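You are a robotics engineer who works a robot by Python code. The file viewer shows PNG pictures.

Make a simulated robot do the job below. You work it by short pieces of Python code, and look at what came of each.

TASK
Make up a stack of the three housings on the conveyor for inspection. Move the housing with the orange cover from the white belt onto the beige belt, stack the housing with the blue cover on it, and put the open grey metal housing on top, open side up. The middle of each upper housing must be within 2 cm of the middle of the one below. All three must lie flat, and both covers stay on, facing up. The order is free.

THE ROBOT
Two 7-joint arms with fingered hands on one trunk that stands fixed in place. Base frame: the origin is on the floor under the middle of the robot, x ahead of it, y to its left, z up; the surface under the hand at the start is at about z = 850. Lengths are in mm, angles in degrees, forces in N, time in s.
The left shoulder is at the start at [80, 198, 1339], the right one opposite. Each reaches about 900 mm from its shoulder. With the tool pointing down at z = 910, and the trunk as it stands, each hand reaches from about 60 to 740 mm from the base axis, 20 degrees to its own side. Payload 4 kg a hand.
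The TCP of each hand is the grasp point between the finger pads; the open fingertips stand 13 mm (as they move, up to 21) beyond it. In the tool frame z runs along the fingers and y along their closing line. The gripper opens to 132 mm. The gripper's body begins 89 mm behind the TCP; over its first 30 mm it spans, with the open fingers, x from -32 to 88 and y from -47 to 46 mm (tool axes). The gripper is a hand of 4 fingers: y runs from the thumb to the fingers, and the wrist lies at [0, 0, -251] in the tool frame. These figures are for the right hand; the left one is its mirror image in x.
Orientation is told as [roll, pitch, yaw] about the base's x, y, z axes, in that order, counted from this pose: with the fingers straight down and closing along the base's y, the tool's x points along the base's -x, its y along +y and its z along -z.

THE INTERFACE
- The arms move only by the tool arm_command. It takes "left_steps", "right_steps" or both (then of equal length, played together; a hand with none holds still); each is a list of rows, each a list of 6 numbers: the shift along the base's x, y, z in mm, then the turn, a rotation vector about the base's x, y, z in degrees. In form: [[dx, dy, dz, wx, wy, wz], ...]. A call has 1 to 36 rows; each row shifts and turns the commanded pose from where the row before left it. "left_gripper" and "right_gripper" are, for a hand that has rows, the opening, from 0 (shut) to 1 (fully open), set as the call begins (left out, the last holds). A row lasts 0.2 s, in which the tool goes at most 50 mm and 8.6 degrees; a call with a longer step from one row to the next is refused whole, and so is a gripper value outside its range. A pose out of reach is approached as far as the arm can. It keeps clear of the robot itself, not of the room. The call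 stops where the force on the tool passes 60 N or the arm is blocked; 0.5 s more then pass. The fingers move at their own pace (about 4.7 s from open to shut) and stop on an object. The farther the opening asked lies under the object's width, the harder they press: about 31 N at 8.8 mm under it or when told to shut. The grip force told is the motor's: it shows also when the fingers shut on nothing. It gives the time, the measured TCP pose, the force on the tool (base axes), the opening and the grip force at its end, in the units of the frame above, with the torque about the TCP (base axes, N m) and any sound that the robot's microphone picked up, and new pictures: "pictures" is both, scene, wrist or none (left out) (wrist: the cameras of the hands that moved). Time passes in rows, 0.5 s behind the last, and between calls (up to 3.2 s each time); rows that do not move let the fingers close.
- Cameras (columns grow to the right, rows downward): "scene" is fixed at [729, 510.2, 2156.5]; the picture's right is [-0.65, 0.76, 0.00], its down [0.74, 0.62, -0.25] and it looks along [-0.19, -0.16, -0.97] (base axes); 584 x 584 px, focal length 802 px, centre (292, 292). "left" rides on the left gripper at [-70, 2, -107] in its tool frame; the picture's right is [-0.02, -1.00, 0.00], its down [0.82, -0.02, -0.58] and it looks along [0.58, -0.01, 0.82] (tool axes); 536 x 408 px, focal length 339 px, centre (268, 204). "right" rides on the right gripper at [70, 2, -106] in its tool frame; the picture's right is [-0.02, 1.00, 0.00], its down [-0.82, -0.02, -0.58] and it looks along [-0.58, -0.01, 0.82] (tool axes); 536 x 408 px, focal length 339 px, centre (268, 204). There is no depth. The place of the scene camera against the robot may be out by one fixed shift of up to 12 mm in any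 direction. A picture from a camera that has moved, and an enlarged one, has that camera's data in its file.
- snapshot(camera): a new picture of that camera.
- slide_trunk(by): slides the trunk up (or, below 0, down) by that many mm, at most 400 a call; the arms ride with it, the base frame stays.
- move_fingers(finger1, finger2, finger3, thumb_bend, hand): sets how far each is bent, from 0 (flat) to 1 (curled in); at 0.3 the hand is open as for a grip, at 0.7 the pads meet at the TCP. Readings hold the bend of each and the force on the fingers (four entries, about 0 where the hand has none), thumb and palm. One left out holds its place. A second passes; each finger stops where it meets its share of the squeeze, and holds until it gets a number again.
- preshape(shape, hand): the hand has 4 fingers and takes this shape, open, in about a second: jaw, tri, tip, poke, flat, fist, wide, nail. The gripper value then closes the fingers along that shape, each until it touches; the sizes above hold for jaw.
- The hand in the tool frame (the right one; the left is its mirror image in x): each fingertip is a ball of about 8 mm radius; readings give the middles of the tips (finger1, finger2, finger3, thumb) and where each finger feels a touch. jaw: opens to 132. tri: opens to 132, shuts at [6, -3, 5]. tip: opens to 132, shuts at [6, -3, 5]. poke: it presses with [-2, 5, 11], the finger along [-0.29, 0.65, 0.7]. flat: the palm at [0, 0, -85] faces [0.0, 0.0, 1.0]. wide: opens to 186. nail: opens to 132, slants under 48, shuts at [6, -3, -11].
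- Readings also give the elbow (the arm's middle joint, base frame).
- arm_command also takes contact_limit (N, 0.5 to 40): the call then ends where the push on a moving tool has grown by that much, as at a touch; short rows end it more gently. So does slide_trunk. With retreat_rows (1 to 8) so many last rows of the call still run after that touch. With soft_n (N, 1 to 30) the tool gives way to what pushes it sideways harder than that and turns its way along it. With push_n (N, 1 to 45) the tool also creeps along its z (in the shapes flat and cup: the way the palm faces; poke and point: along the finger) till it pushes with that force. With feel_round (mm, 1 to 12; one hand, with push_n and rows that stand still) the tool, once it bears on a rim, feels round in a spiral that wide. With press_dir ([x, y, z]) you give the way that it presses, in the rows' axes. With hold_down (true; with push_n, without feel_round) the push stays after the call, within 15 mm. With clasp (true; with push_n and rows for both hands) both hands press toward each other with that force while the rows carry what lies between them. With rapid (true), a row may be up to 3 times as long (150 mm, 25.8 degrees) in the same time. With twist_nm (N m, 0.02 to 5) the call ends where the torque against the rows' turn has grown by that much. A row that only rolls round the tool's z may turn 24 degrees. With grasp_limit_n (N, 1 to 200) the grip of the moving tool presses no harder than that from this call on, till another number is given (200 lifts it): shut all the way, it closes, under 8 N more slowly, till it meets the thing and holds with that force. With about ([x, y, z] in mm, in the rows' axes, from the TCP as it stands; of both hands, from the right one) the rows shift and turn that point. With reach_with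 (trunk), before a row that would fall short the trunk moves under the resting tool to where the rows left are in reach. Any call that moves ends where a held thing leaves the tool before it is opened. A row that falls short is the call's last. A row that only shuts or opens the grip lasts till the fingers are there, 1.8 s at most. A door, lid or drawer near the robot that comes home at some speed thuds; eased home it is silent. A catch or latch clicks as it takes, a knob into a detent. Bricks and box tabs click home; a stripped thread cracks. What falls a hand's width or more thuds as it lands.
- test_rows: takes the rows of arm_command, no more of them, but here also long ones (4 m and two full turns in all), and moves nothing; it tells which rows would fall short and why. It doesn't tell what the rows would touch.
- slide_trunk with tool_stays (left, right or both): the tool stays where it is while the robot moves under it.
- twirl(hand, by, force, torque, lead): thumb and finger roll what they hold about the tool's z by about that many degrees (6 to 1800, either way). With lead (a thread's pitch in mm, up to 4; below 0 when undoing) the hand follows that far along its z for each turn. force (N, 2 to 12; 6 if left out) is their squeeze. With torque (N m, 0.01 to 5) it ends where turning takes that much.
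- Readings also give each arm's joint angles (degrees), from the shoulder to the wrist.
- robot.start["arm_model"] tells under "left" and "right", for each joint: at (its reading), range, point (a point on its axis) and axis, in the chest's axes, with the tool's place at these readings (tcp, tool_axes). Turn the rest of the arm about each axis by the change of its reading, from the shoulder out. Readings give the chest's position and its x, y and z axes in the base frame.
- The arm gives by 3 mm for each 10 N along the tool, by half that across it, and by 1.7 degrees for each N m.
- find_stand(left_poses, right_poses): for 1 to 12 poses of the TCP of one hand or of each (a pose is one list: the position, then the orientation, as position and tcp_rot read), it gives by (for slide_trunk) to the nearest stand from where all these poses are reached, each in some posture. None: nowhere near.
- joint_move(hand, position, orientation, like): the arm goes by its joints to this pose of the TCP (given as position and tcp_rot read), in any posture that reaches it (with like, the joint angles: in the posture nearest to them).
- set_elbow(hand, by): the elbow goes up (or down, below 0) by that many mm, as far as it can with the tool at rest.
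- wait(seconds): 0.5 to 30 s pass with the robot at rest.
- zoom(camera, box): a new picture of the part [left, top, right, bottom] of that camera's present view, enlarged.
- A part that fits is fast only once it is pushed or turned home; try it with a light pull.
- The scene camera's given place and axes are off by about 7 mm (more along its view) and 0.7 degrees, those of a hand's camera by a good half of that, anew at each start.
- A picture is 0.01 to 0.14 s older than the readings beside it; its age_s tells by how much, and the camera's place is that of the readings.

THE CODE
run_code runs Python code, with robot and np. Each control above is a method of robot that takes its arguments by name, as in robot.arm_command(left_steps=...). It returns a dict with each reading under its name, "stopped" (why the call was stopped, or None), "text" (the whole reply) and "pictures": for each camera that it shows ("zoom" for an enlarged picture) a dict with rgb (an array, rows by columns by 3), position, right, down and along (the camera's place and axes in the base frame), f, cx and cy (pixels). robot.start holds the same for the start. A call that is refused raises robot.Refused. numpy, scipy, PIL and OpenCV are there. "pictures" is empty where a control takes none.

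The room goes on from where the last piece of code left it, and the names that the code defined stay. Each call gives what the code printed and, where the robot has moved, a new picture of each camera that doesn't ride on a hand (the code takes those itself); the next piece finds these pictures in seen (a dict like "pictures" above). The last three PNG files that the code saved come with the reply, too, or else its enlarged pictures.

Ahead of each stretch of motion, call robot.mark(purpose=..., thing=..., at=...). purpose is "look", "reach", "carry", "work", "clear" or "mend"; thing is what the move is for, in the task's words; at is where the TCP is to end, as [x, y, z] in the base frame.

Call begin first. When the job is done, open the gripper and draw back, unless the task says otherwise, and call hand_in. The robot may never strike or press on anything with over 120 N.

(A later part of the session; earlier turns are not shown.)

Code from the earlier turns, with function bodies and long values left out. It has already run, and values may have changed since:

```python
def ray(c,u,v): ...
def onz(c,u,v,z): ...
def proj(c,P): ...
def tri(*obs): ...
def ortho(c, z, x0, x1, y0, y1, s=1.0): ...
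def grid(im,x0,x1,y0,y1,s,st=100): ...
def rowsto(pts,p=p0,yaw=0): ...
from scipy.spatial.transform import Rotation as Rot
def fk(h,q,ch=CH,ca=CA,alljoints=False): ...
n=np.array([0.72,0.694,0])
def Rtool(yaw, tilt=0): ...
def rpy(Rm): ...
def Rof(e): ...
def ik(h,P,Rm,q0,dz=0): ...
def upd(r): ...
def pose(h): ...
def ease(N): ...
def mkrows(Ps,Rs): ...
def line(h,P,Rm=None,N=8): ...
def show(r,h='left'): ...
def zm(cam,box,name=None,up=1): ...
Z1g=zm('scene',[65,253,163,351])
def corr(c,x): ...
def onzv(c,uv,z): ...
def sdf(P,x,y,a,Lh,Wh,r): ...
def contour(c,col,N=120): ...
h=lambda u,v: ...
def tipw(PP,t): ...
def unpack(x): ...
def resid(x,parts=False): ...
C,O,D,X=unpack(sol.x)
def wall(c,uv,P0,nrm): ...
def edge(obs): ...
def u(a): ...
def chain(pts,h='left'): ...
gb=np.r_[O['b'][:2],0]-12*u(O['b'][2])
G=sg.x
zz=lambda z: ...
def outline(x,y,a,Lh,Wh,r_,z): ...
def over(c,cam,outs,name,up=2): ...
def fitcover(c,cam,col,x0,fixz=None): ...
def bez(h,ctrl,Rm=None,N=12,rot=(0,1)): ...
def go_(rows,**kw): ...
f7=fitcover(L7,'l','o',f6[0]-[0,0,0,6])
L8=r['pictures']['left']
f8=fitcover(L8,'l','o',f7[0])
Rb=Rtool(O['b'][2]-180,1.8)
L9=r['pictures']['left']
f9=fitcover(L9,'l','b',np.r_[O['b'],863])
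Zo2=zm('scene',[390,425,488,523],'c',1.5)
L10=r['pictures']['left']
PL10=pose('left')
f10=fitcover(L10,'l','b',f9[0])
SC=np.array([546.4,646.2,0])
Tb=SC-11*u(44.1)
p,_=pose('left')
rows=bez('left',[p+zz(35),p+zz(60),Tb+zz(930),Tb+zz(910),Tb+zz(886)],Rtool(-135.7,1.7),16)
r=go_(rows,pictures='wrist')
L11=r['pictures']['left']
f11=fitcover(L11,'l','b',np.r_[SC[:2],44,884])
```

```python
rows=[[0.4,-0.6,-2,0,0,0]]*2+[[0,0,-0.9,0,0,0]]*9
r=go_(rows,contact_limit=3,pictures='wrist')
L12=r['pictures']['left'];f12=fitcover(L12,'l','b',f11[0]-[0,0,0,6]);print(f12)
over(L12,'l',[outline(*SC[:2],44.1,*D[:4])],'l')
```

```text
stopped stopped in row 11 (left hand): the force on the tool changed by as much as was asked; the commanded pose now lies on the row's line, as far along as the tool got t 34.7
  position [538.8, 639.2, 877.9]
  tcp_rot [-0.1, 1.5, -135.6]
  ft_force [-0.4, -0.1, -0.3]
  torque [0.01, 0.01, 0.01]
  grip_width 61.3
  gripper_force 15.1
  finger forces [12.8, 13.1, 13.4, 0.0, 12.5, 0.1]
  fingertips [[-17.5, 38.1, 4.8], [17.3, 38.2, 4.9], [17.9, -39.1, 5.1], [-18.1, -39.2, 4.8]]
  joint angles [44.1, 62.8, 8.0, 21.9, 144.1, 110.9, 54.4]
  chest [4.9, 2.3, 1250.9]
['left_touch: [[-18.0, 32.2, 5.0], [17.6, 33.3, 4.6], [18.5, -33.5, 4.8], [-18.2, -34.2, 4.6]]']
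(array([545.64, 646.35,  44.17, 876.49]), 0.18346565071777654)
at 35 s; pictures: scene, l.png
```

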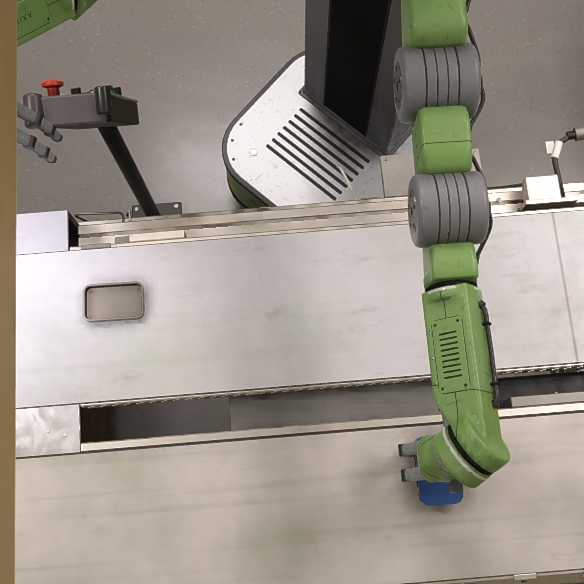

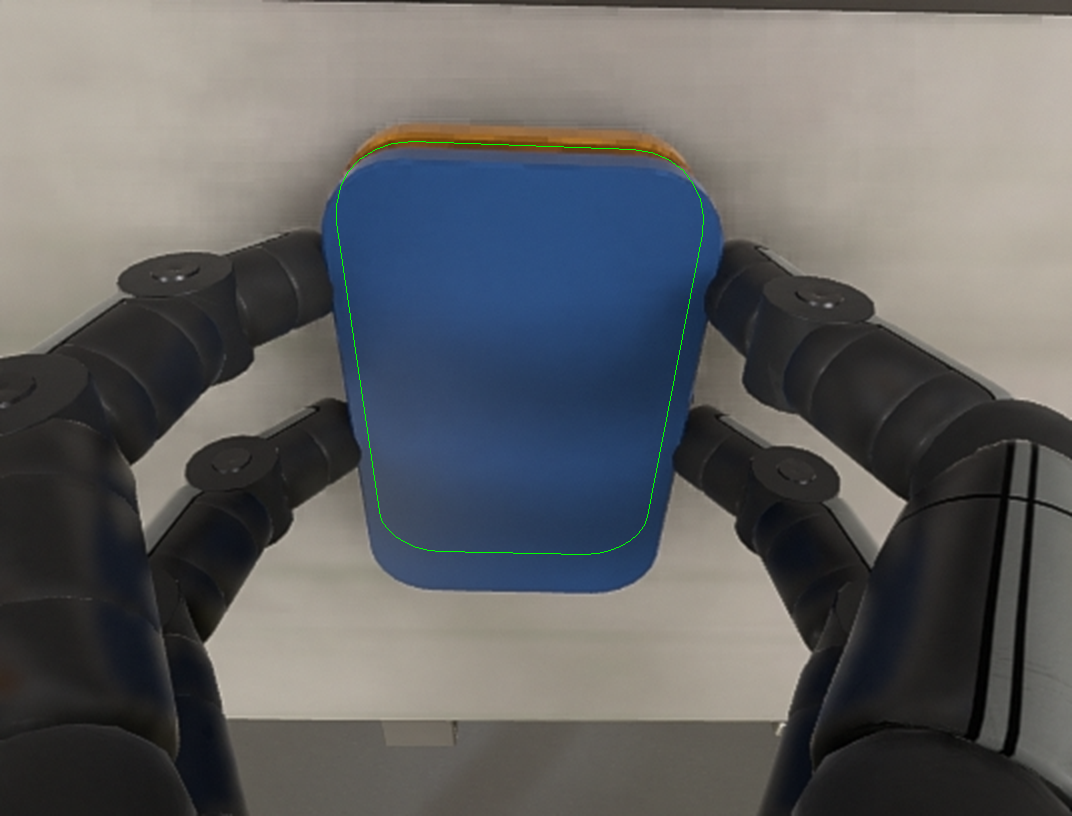

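```python
p,_=pose('left')
robot.mark(purpose='clear',thing='housing with the blue cover',at=[float(x) for x in p])
r=go_([[0]*6],left_gripper=0.68,pictures='wrist')
L13=r['pictures']['left'];f13=fitcover(L13,'l','b',f12[0]);print(f13)
assert r['left_grip_width']>82
p,_=pose('left')
gg=np.r_[G[:2],0]-11*u(G[2]);Rg=Rtool(G[2]-180,0.6)
robot.mark(purpose='reach',thing='open grey metal housing',at=[float(gg[0]),float(gg[1]),864])
rows=bez('left',[p+zz(50),p+zz(75),gg+zz(930),gg+zz(915),gg+zz(879)],Rg,20,rot=(0.08,0.95))
print(p+np.cumsum(np.array(rows)[:,:3],0))
r=go_(rows,pictures='wrist')
L14=r['pictures']['left'];PL14=pose('left')
over(L14,'l',[outline(*G,861)],'l')
Zb2=zm('scene',[390,425,488,523],'c',1.5);print(fitcover(Zb2,'s','b',f12[0],877))
```

```text
stopped None t 36.2
  position [537.7, 638.9, 878.5]
  tcp_rot [0.1, 1.6, -135.6]
  ft_force [-0.3, -0.1, 0.1]
  torque [-0.01, 0.03, 0.0]
  grip_width 85.8
  gripper_force 0.1
  finger forces [0.0, 0.0, 0.1, 0.0, 0.1, 0.0]
  fingertips [[-17.9, 52.9, 4.4], [18.0, 52.0, 5.8], [17.9, -52.1, 4.9], [-18.3, -52.6, 5.0]]
  joint angles [44.1, 61.9, 8.8, 22.3, 143.9, 111.4, 54.1]
  chest [4.9, 2.4, 1250.9]
[]
(array([546.47, 645.81,  44.18, 875.81]), 0.16103862084970633)
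[[537.73 638.77 885.58]
 [539.58 631.   904.51]
 [546.51 601.96 918.59]
 [554.49 568.49 925.12]
 [562.58 534.58 928.73]
 [570.69 500.55 930.83]
 [578.82 466.47 931.97]
 [586.95 432.38 932.4 ]
 [595.08 398.29 932.27]
 [603.21 364.2  931.65]
 [611.33 330.12 930.58]
 [619.46 296.06 929.07]
 [627.57 262.02 927.1 ]
 [635.68 228.01 924.58]
 [643.78 194.06 921.37]
 [651.85 160.22 917.17]
 [659.86 126.63 911.2 ]
 [667.2   95.86 901.19]
 [670.23  83.14 885.92]
 [670.31  82.8  879.  ]]
stopped None t 41.4
  position [670.0, 82.4, 878.9]
  tcp_rot [-0.3, 0.5, 134.1]
  ft_force [0.8, -1.1, 0.0]
  torque [-0.02, 0.01, -0.01]
  grip_width 85.9
  gripper_force 0.1
  finger forces [0.0, 0.1, 0.0, 0.0, 0.0, 0.1]
  fingertips [[-17.9, 52.9, 4.4], [18.0, 52.0, 5.8], [17.9, -52.1, 4.9], [-18.3, -52.6, 5.0]]
  joint angles [-11.1, 44.7, 27.5, 28.8, 136.5, 124.5, 11.6]
  chest [4.8, -0.8, 1247.0]
[]
(array([545.95, 647.43,  43.95, 876.49]), 0.1625455442892978)
at 41 s; pictures: scene, l.png, c.png
```

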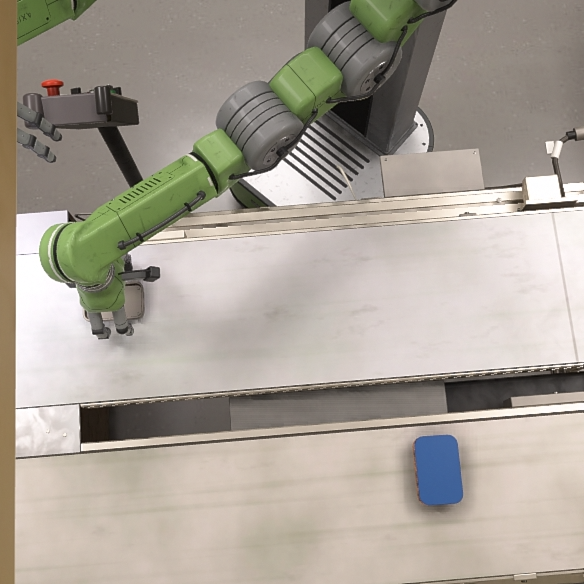

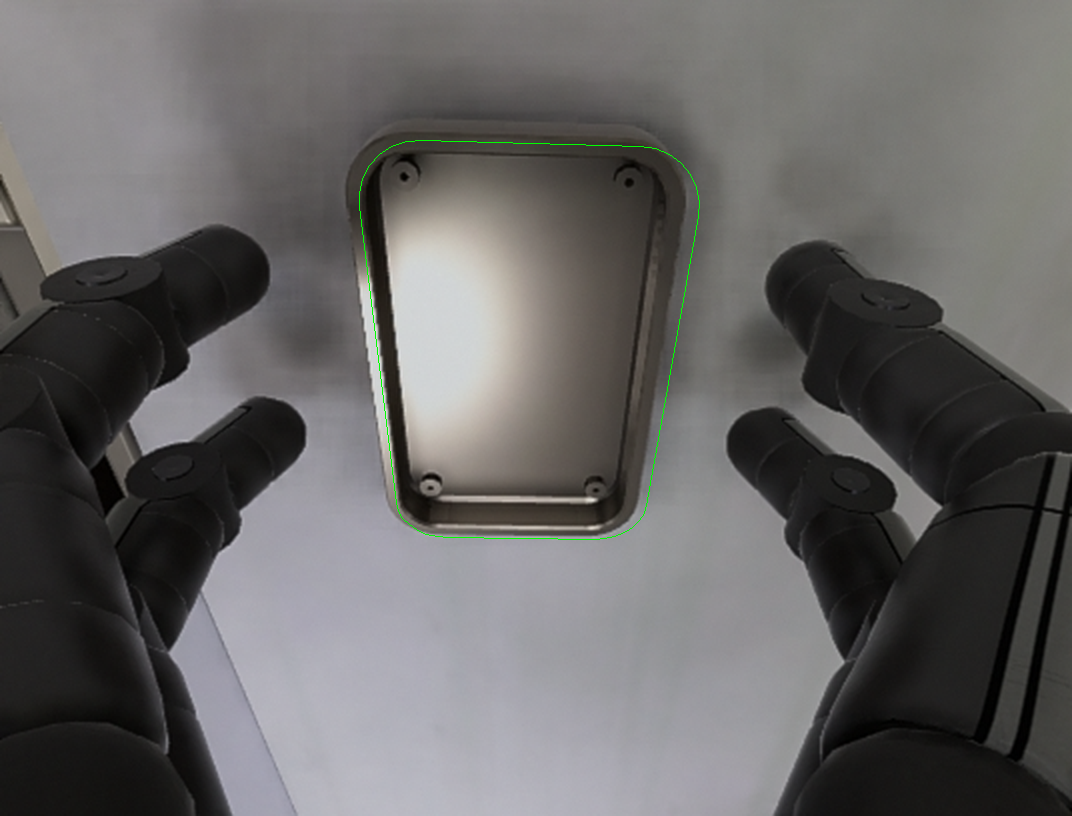

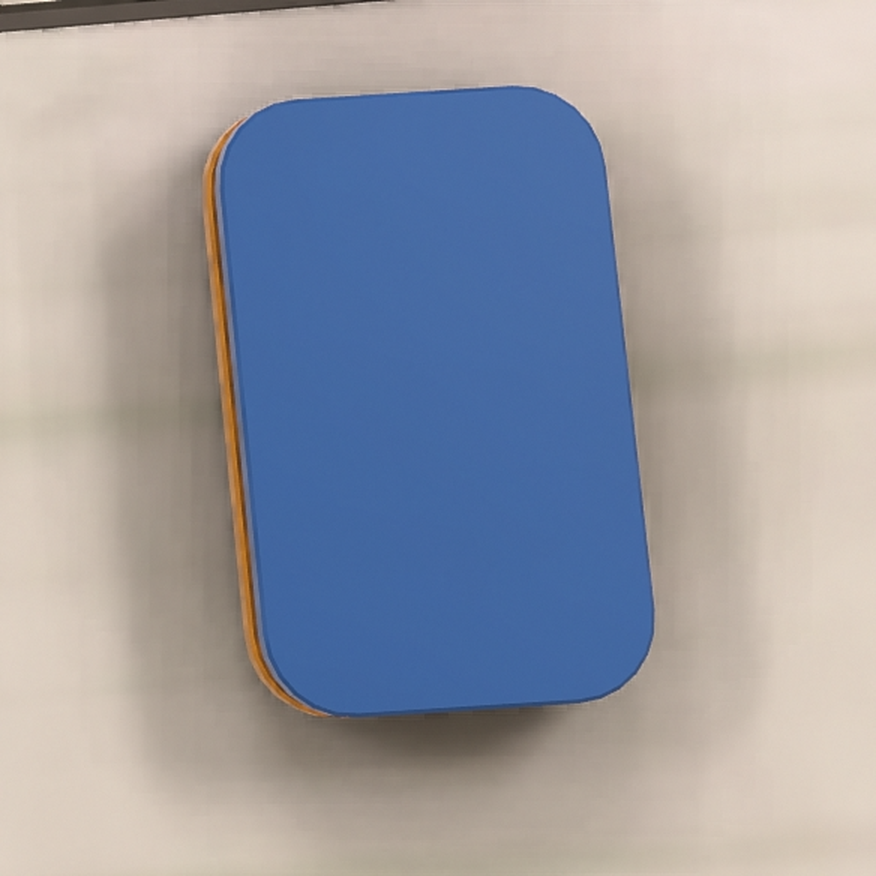

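```python
def fitposts(c,cam,uvs,z):
    P=onzv(corr(c,C[cam]),np.array(uvs)/2,z);d=(P[2]+P[3]-P[0]-P[1])/2
    return P.mean(0),np.degrees(np.arctan2(d[1],d[0])),np.linalg.norm(d),np.linalg.norm(P[0]-P[1]),np.linalg.norm(P[2]-P[3])
fg=fitposts(L14,'l',[(404,176),(629,182),(430,487),(596,489)],856);print(fg)
print(fitposts(Z1g,'s',[(869,418),(875,718),(296,455),(296,755)],856))
gg=fg[0]*[1,1,0]-11*u(fg[1]);print(gg)
assert np.linalg.norm(gg[:2]-pose('left')[0][:2])<6
robot.mark(purpose='reach',thing='open grey metal housing',at=[float(gg[0]),float(gg[1]),863])
p,A=pose('left');Rg=Rtool(fg[1]-180,0.6);w=np.degrees(Rot.from_matrix(Rg@A.T).as_rotvec());d=gg+zz(866.5)-p
rows=[[float(x) for x in np.r_[d,w]*k] for k in (0.3,0.3,0.25,0.15)]+[[0,0,-0.8,0,0,0]]*9
r=go_(rows,contact_limit=2.5,pictures='wrist')
over(r['pictures']['left'],'l',[],'l')
```

```text
(array([674.56,  75.11, 856.  ]), np.float64(-45.7780811868085), np.float64(78.46279815860252), np.float64(42.15297247980659), np.float64(42.416096300613326))
(array([678.05,  75.71, 856.  ]), np.float64(-45.74853258573666), np.float64(79.74470691386239), np.float64(42.90598677128243), np.float64(42.814841526371396))
[666.89  82.99   0.  ]
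stopped stopped in row 10 (left hand): the force on the tool changed by as much as was asked; the commanded pose now lies on the row's line, as far along as the tool got t 43.9
  position [667.7, 82.7, 864.0]
  tcp_rot [0.3, 0.9, 133.9]
  ft_force [0.7, -0.6, -0.4]
  torque [0.02, 0.04, 0.0]
  grip_width 85.8
  gripper_force 0.1
  finger forces [0.6, 0.1, 0.0, 0.0, 0.0, 0.1]
  fingertips [[-17.9, 52.9, 4.4], [18.0, 52.0, 5.8], [17.9, -52.1, 4.9], [-18.3, -52.6, 5.0]]
  joint angles [-10.8, 43.2, 28.0, 28.3, 138.5, 122.3, 12.7]
  chest [4.7, -0.8, 1247.0]
['left_touch: [[-22.8, 55.5, 13.6], -, -, -]']
at 44 s; pictures: scene, l.png
```

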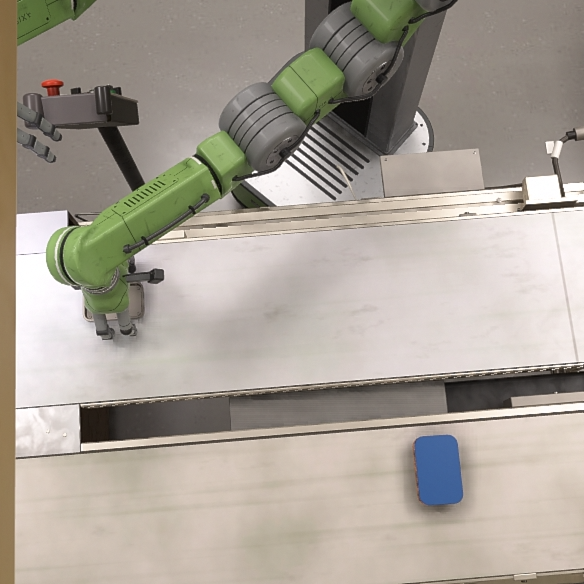

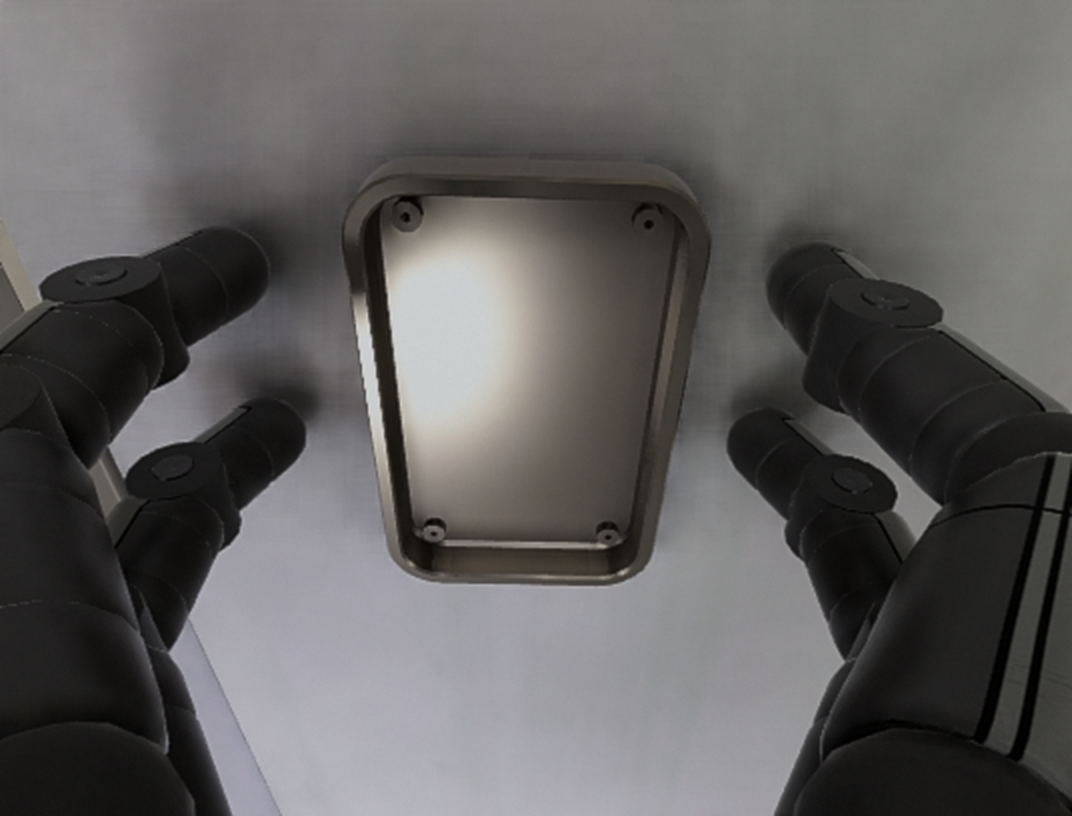

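```python
r=go_([[0]*6]*2,left_gripper=0.38,grasp_limit_n=10,pictures='wrist')
L15=r['pictures']['left'];PL15=pose('left');over(L15,'l',[],'l')
```

```text
stopped None t 45.5
  position [667.5, 82.5, 864.0]
  tcp_rot [0.2, 0.9, 133.9]
  ft_force [0.8, 0.3, 0.5]
  torque [0.01, 0.02, 0.0]
  grip_width 58.0
  gripper_force 9.9
  finger forces [9.2, 9.2, 9.7, 0.0, 7.9, 0.0]
  fingertips [[-18.4, 37.3, 5.0], [17.3, 36.3, 5.2], [18.3, -37.7, 4.5], [-18.3, -36.3, 4.8]]
  joint angles [-10.8, 43.1, 28.0, 28.3, 138.5, 122.3, 12.7]
  chest [4.6, -0.8, 1247.0]
['left_touch: [[-19.4, 31.7, 5.5], [17.8, 30.8, 4.2], [17.9, -32.0, 5.2], [-18.0, -31.8, 4.9]]']
at 45 s; pictures: scene, l.png
```

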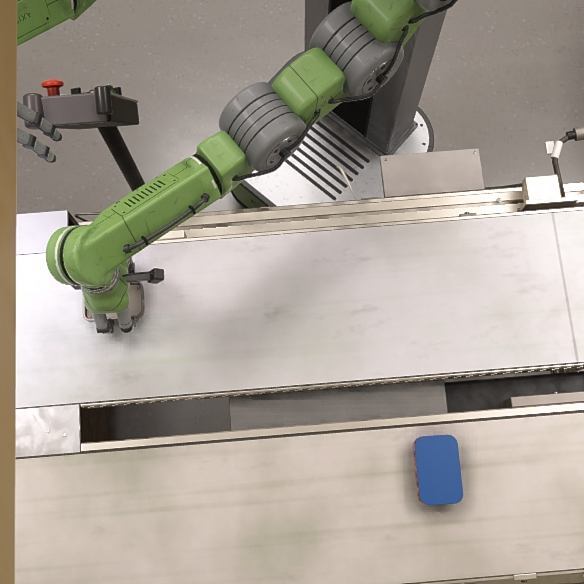

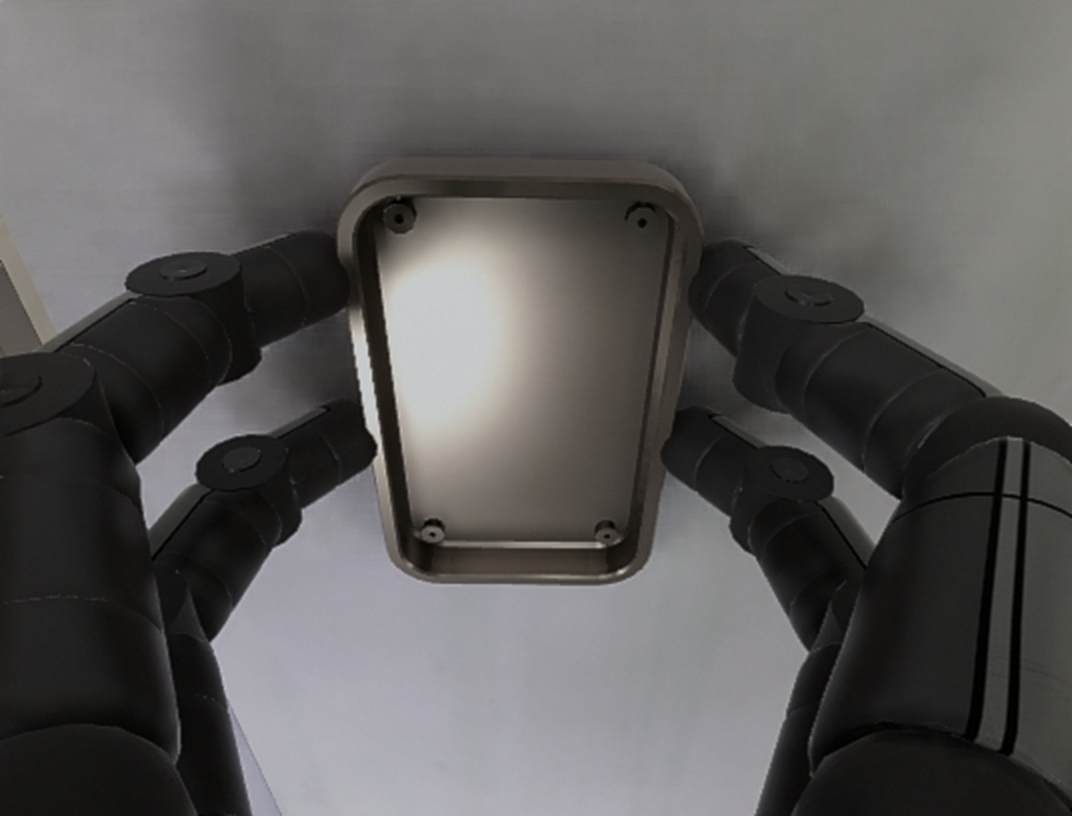

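```python
fg=fitposts(L15,'l',[(399,218),(642,222),(433,535),(607,536)],855);p,A=pose('left');print(fg,fg[0]-p)
Rz=Rot.from_euler('z',44.1-fg[1],degrees=True).as_matrix()
Tg=SC-Rz@((fg[0]-p)*[1,1,0]);print(Tg,Tg@n,rpy(Rz@A))
robot.mark(purpose='carry',thing='open grey metal housing',at=[float(Tg[0]),float(Tg[1]),891])
rows=bez('left',[p+zz(45),p+zz(70),Tg+[-40,-20,945],Tg+zz(945),Tg+zz(899)],Rz@A,23,rot=(0.05,0.92))
print((p+np.cumsum(np.array(rows)[:,:3],0))[-8:])
r=go_(rows,pictures='wrist')
L16=r['pictures']['left'];over(L16,'l',[outline(*SC[:2],44.1,*D[:3],876.5)],'l')
print(fitposts(L16,'l',[(399,218),(642,222),(433,535),(607,536)],pose('left')[0][2]-9))
```

```text
(array([672.65,  74.28, 855.  ]), np.float64(-45.140166924707685), np.float64(78.2570826501263), np.float64(41.75081615151206), np.float64(41.82671629532476)) [ 5.15 -8.22 -9.  ]
[538.12 641.16   0.  ] 832.4088516684992 [   0.2     0.9  -136.86]
[[558.47 487.41 935.54]
 [552.2  516.83 935.33]
 [546.41 546.33 934.5 ]
 [541.3  575.91 932.7 ]
 [537.34 605.47 928.97]
 [536.09 632.26 919.85]
 [537.87 640.92 904.93]
 [538.12 641.16 899.  ]]
stopped None t 51.2
  position [537.0, 642.2, 898.7]
  tcp_rot [0.1, 0.9, -136.4]
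  ft_force [-0.2, 0.3, -0.5]
  torque [0.01, 0.02, 0.04]
  grip_width 58.0
  gripper_force 9.9
  finger forces [8.2, 9.1, 9.5, 0.0, 7.8, 0.0]
  fingertips [[-18.4, 37.3, 5.0], [17.3, 36.3, 5.2], [18.3, -37.7, 4.5], [-18.3, -36.3, 4.8]]
  joint angles [44.3, 65.3, 4.3, 27.3, 140.5, 118.0, 49.4]
  chest [3.8, 2.3, 1246.9]
['left_touch: [[-16.9, 31.8, 5.2], [16.3, 31.0, 4.5], [18.1, -31.9, 4.1], [-17.4, -32.0, 5.6]]']
(array([545.5 , 646.85, 889.7 ]), np.float64(44.194829427342455), np.float64(78.10346812112735), np.float64(41.70151450603764), np.float64(41.75585485755711))
at 51 s; pictures: scene, l.png
```

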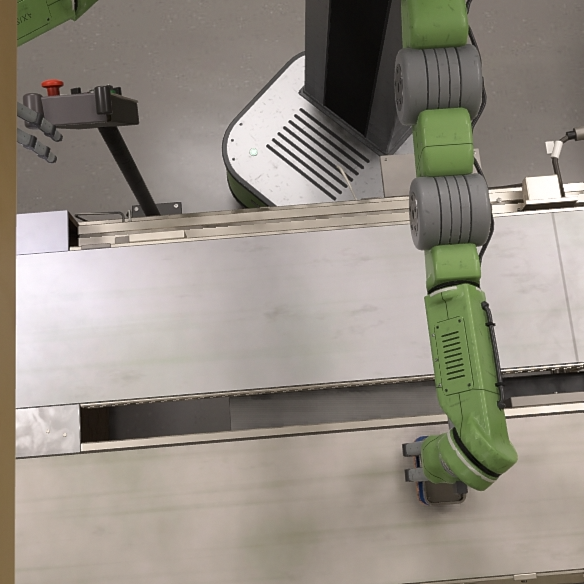

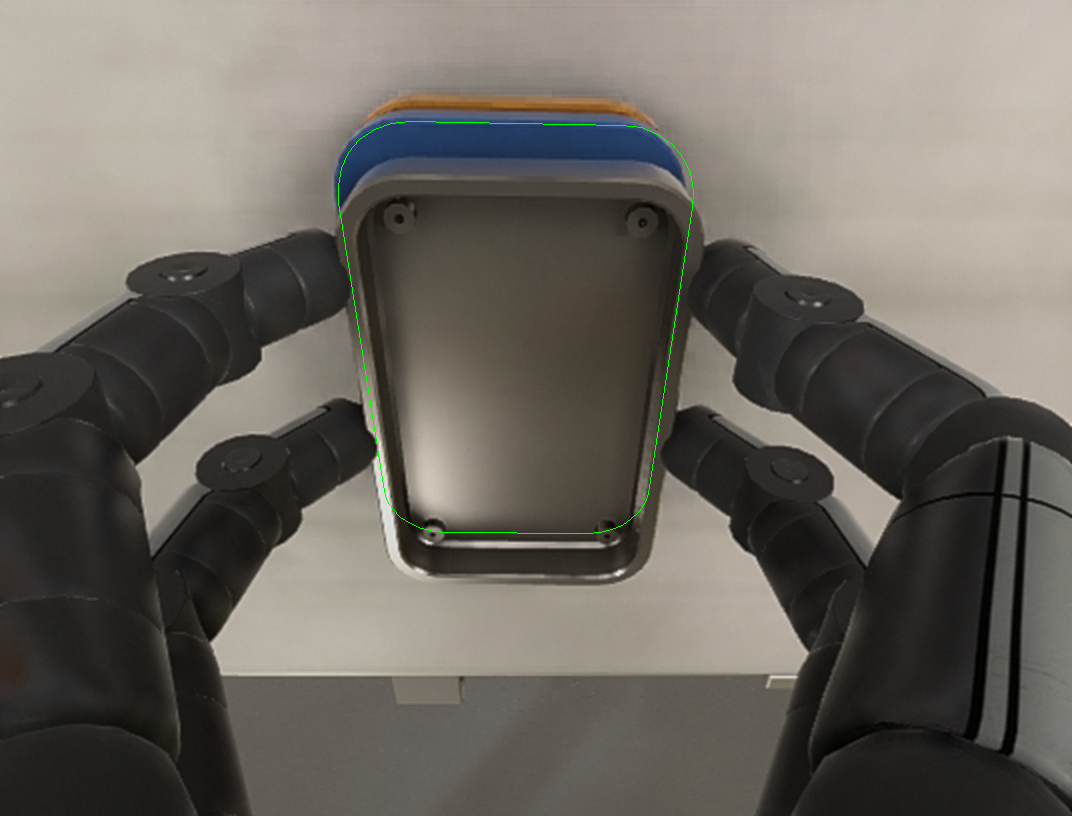

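```python
rows=[[0.5,-0.6,-2.4,0,0,0]]*2+[[0,0,-0.9,0,0,0]]*9
r=go_(rows,contact_limit=3,pictures='wrist')
over(r['pictures']['left'],'l',[],'l')
```

```text
stopped stopped in row 8 (left hand): the force on the tool changed by as much as was asked; the commanded pose now lies on the row's line, as far along as the tool got t 53.3
  position [539.3, 639.1, 891.4]
  tcp_rot [0.1, 0.9, -136.4]
  ft_force [-1.1, -1.1, 0.7]
  torque [0.0, 0.01, -0.03]
  grip_width 58.0
  gripper_force 10.2
  finger forces [8.2, 9.4, 9.6, 0.0, 8.1, 0.0]
  fingertips [[-18.4, 37.3, 5.0], [17.3, 36.3, 5.2], [18.3, -37.7, 4.5], [-18.3, -36.3, 4.8]]
  joint angles [44.1, 66.2, 2.6, 26.7, 141.6, 115.9, 50.7]
  chest [3.4, 1.9, 1247.0]
['left_touch: [[-18.6, 30.8, 5.5], [18.3, 31.2, 5.2], [18.0, -32.1, 4.8], [-17.8, -32.3, 5.4]]']
at 53 s; pictures: scene, l.png
```

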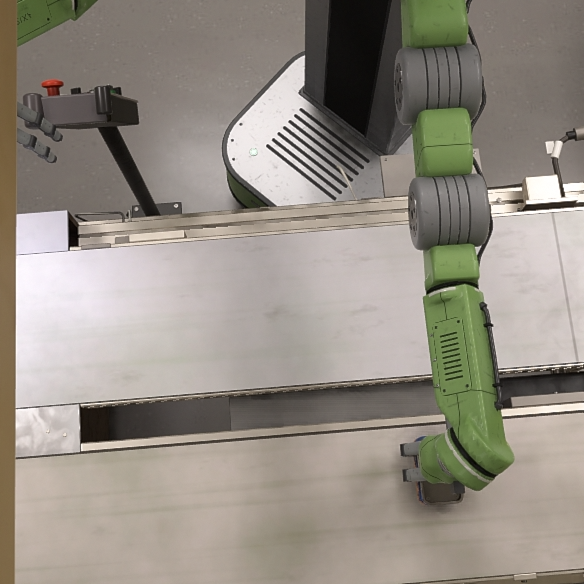

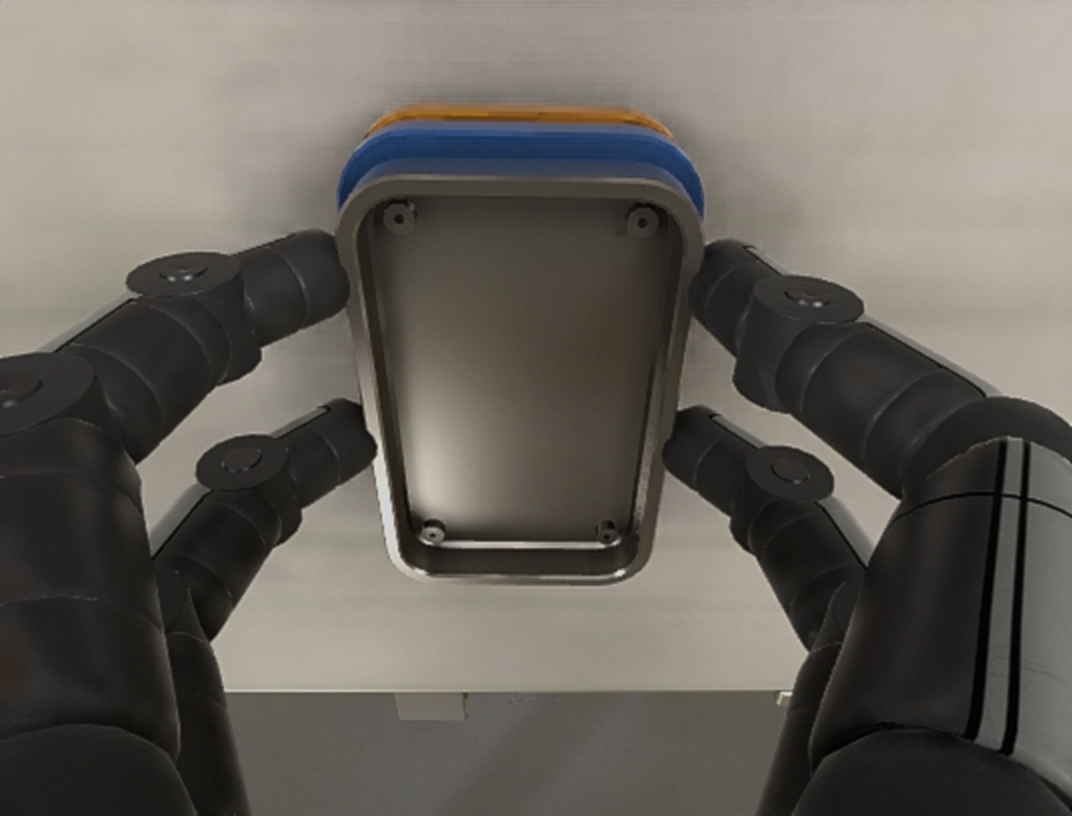

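```python
E=np.array([410,515,955.])
robot.mark(purpose='clear',thing='open grey metal housing',at=[float(x) for x in E])
r=go_([[0]*6],left_gripper=0.68)
assert r['left_grip_width']>80
p,A=pose('left')
rows=bez('left',[p+zz(45),p+zz(70),E],Rtool(-136,3),10,rot=(0.2,1))
r=go_(rows,left_gripper=1.0,pictures='wrist')
L17=r['pictures']['left'];uv=proj(corr(L17,C['l']),SC+zz(872));print(uv)
Lz=zm('left',[uv[0]-75,uv[1]-57,uv[0]+75,uv[1]+57],'a',2)
Zf=zm('scene',[390,425,488,523])
over(Zf,'s',[outline(546,647.4,44,*G[3:],888.5)],'c')
```

```text
stopped None t 54.9
  position [539.8, 640.3, 890.9]
  tcp_rot [0.1, 0.9, -136.5]
  ft_force [-0.4, 0.0, 0.2]
  torque [-0.03, -0.02, 0.03]
  grip_width 85.7
  gripper_force 0.0
  finger forces [0.0, 0.0, 0.1, 0.0, 0.1, 0.0]
  fingertips [[-17.9, 51.8, 5.0], [18.1, 53.3, 5.5], [18.2, -52.0, 6.1], [-17.6, -53.5, 5.7]]
  joint angles [44.1, 65.5, 3.2, 27.2, 141.4, 116.4, 50.4]
  chest [3.8, 2.3, 1246.9]
[]
stopped None t 58.0
  position [409.6, 515.5, 953.9]
  tcp_rot [-0.2, 3.0, -136.0]
  ft_force [-0.1, -0.6, -0.2]
  torque [0.01, -0.02, -0.02]
  grip_width 131.9
  gripper_force 0.0
  finger forces [0.0, 0.0, 0.0, 0.0, 0.0, 0.0]
  fingertips [[-18.8, 74.5, 5.5], [18.0, 73.7, 5.6], [17.9, -73.2, 6.3], [-18.5, -74.5, 4.8]]
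  joint angles [44.0, -3.1, 83.1, 41.4, 104.6, 165.0, 14.5]
  chest [4.0, 0.7, 1242.1]
[]
[255.94 306.61]
at 58 s; pictures: scene, a.png, c.png
```

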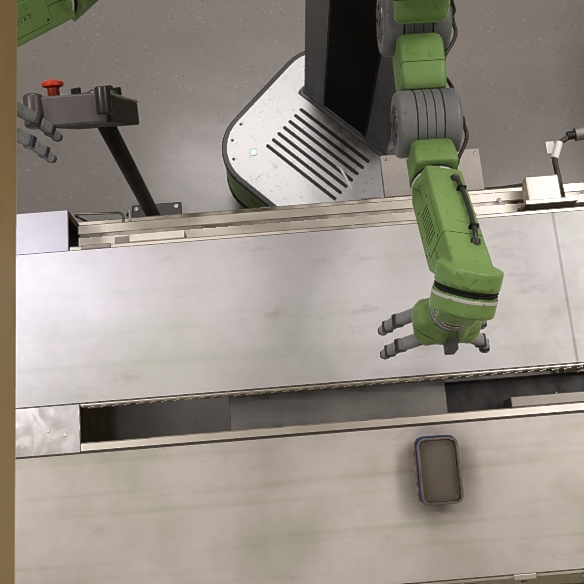

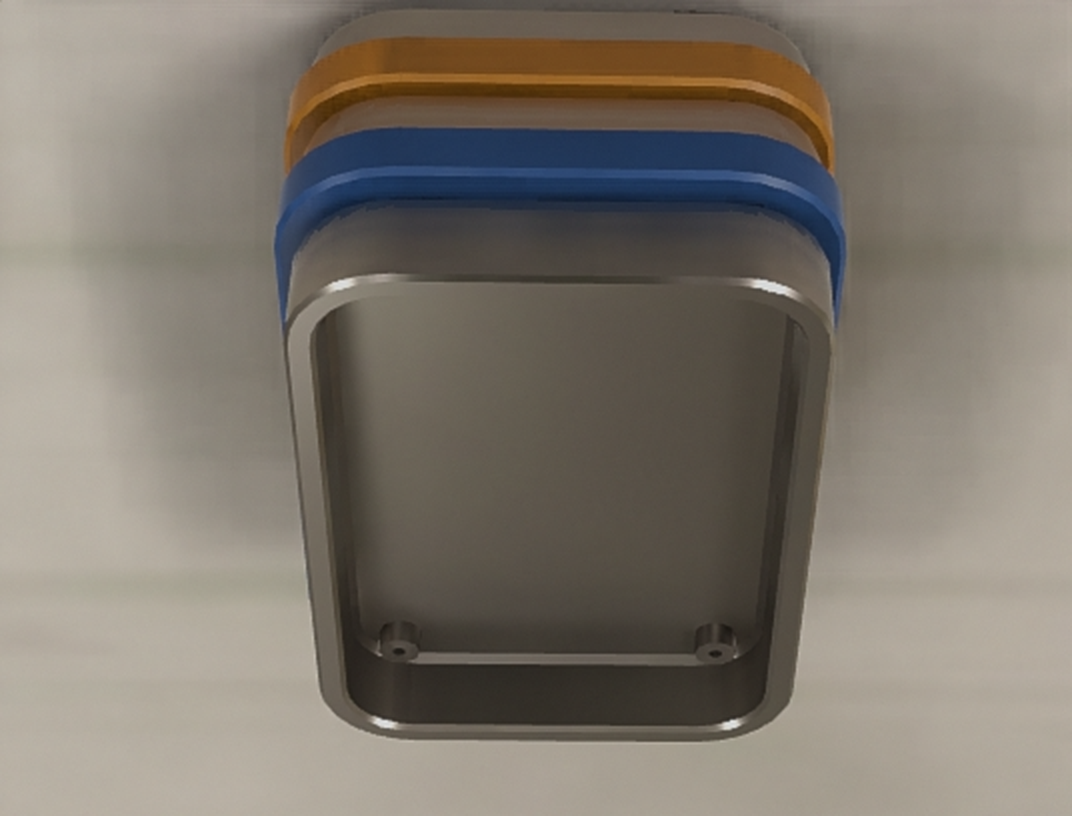

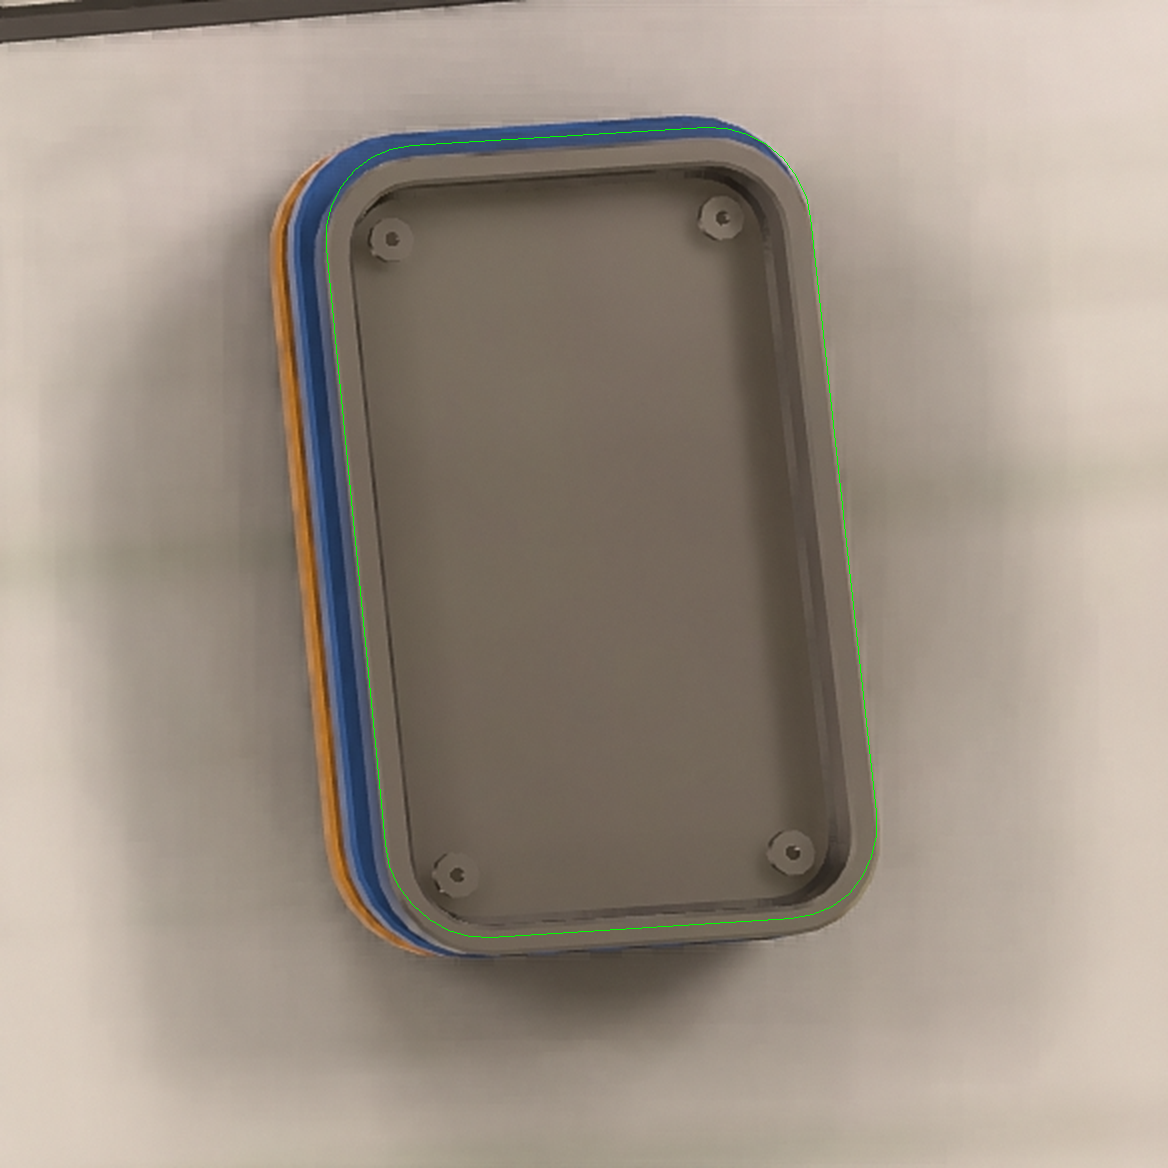

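Request:
hand_in()

```text
Handed in.
```

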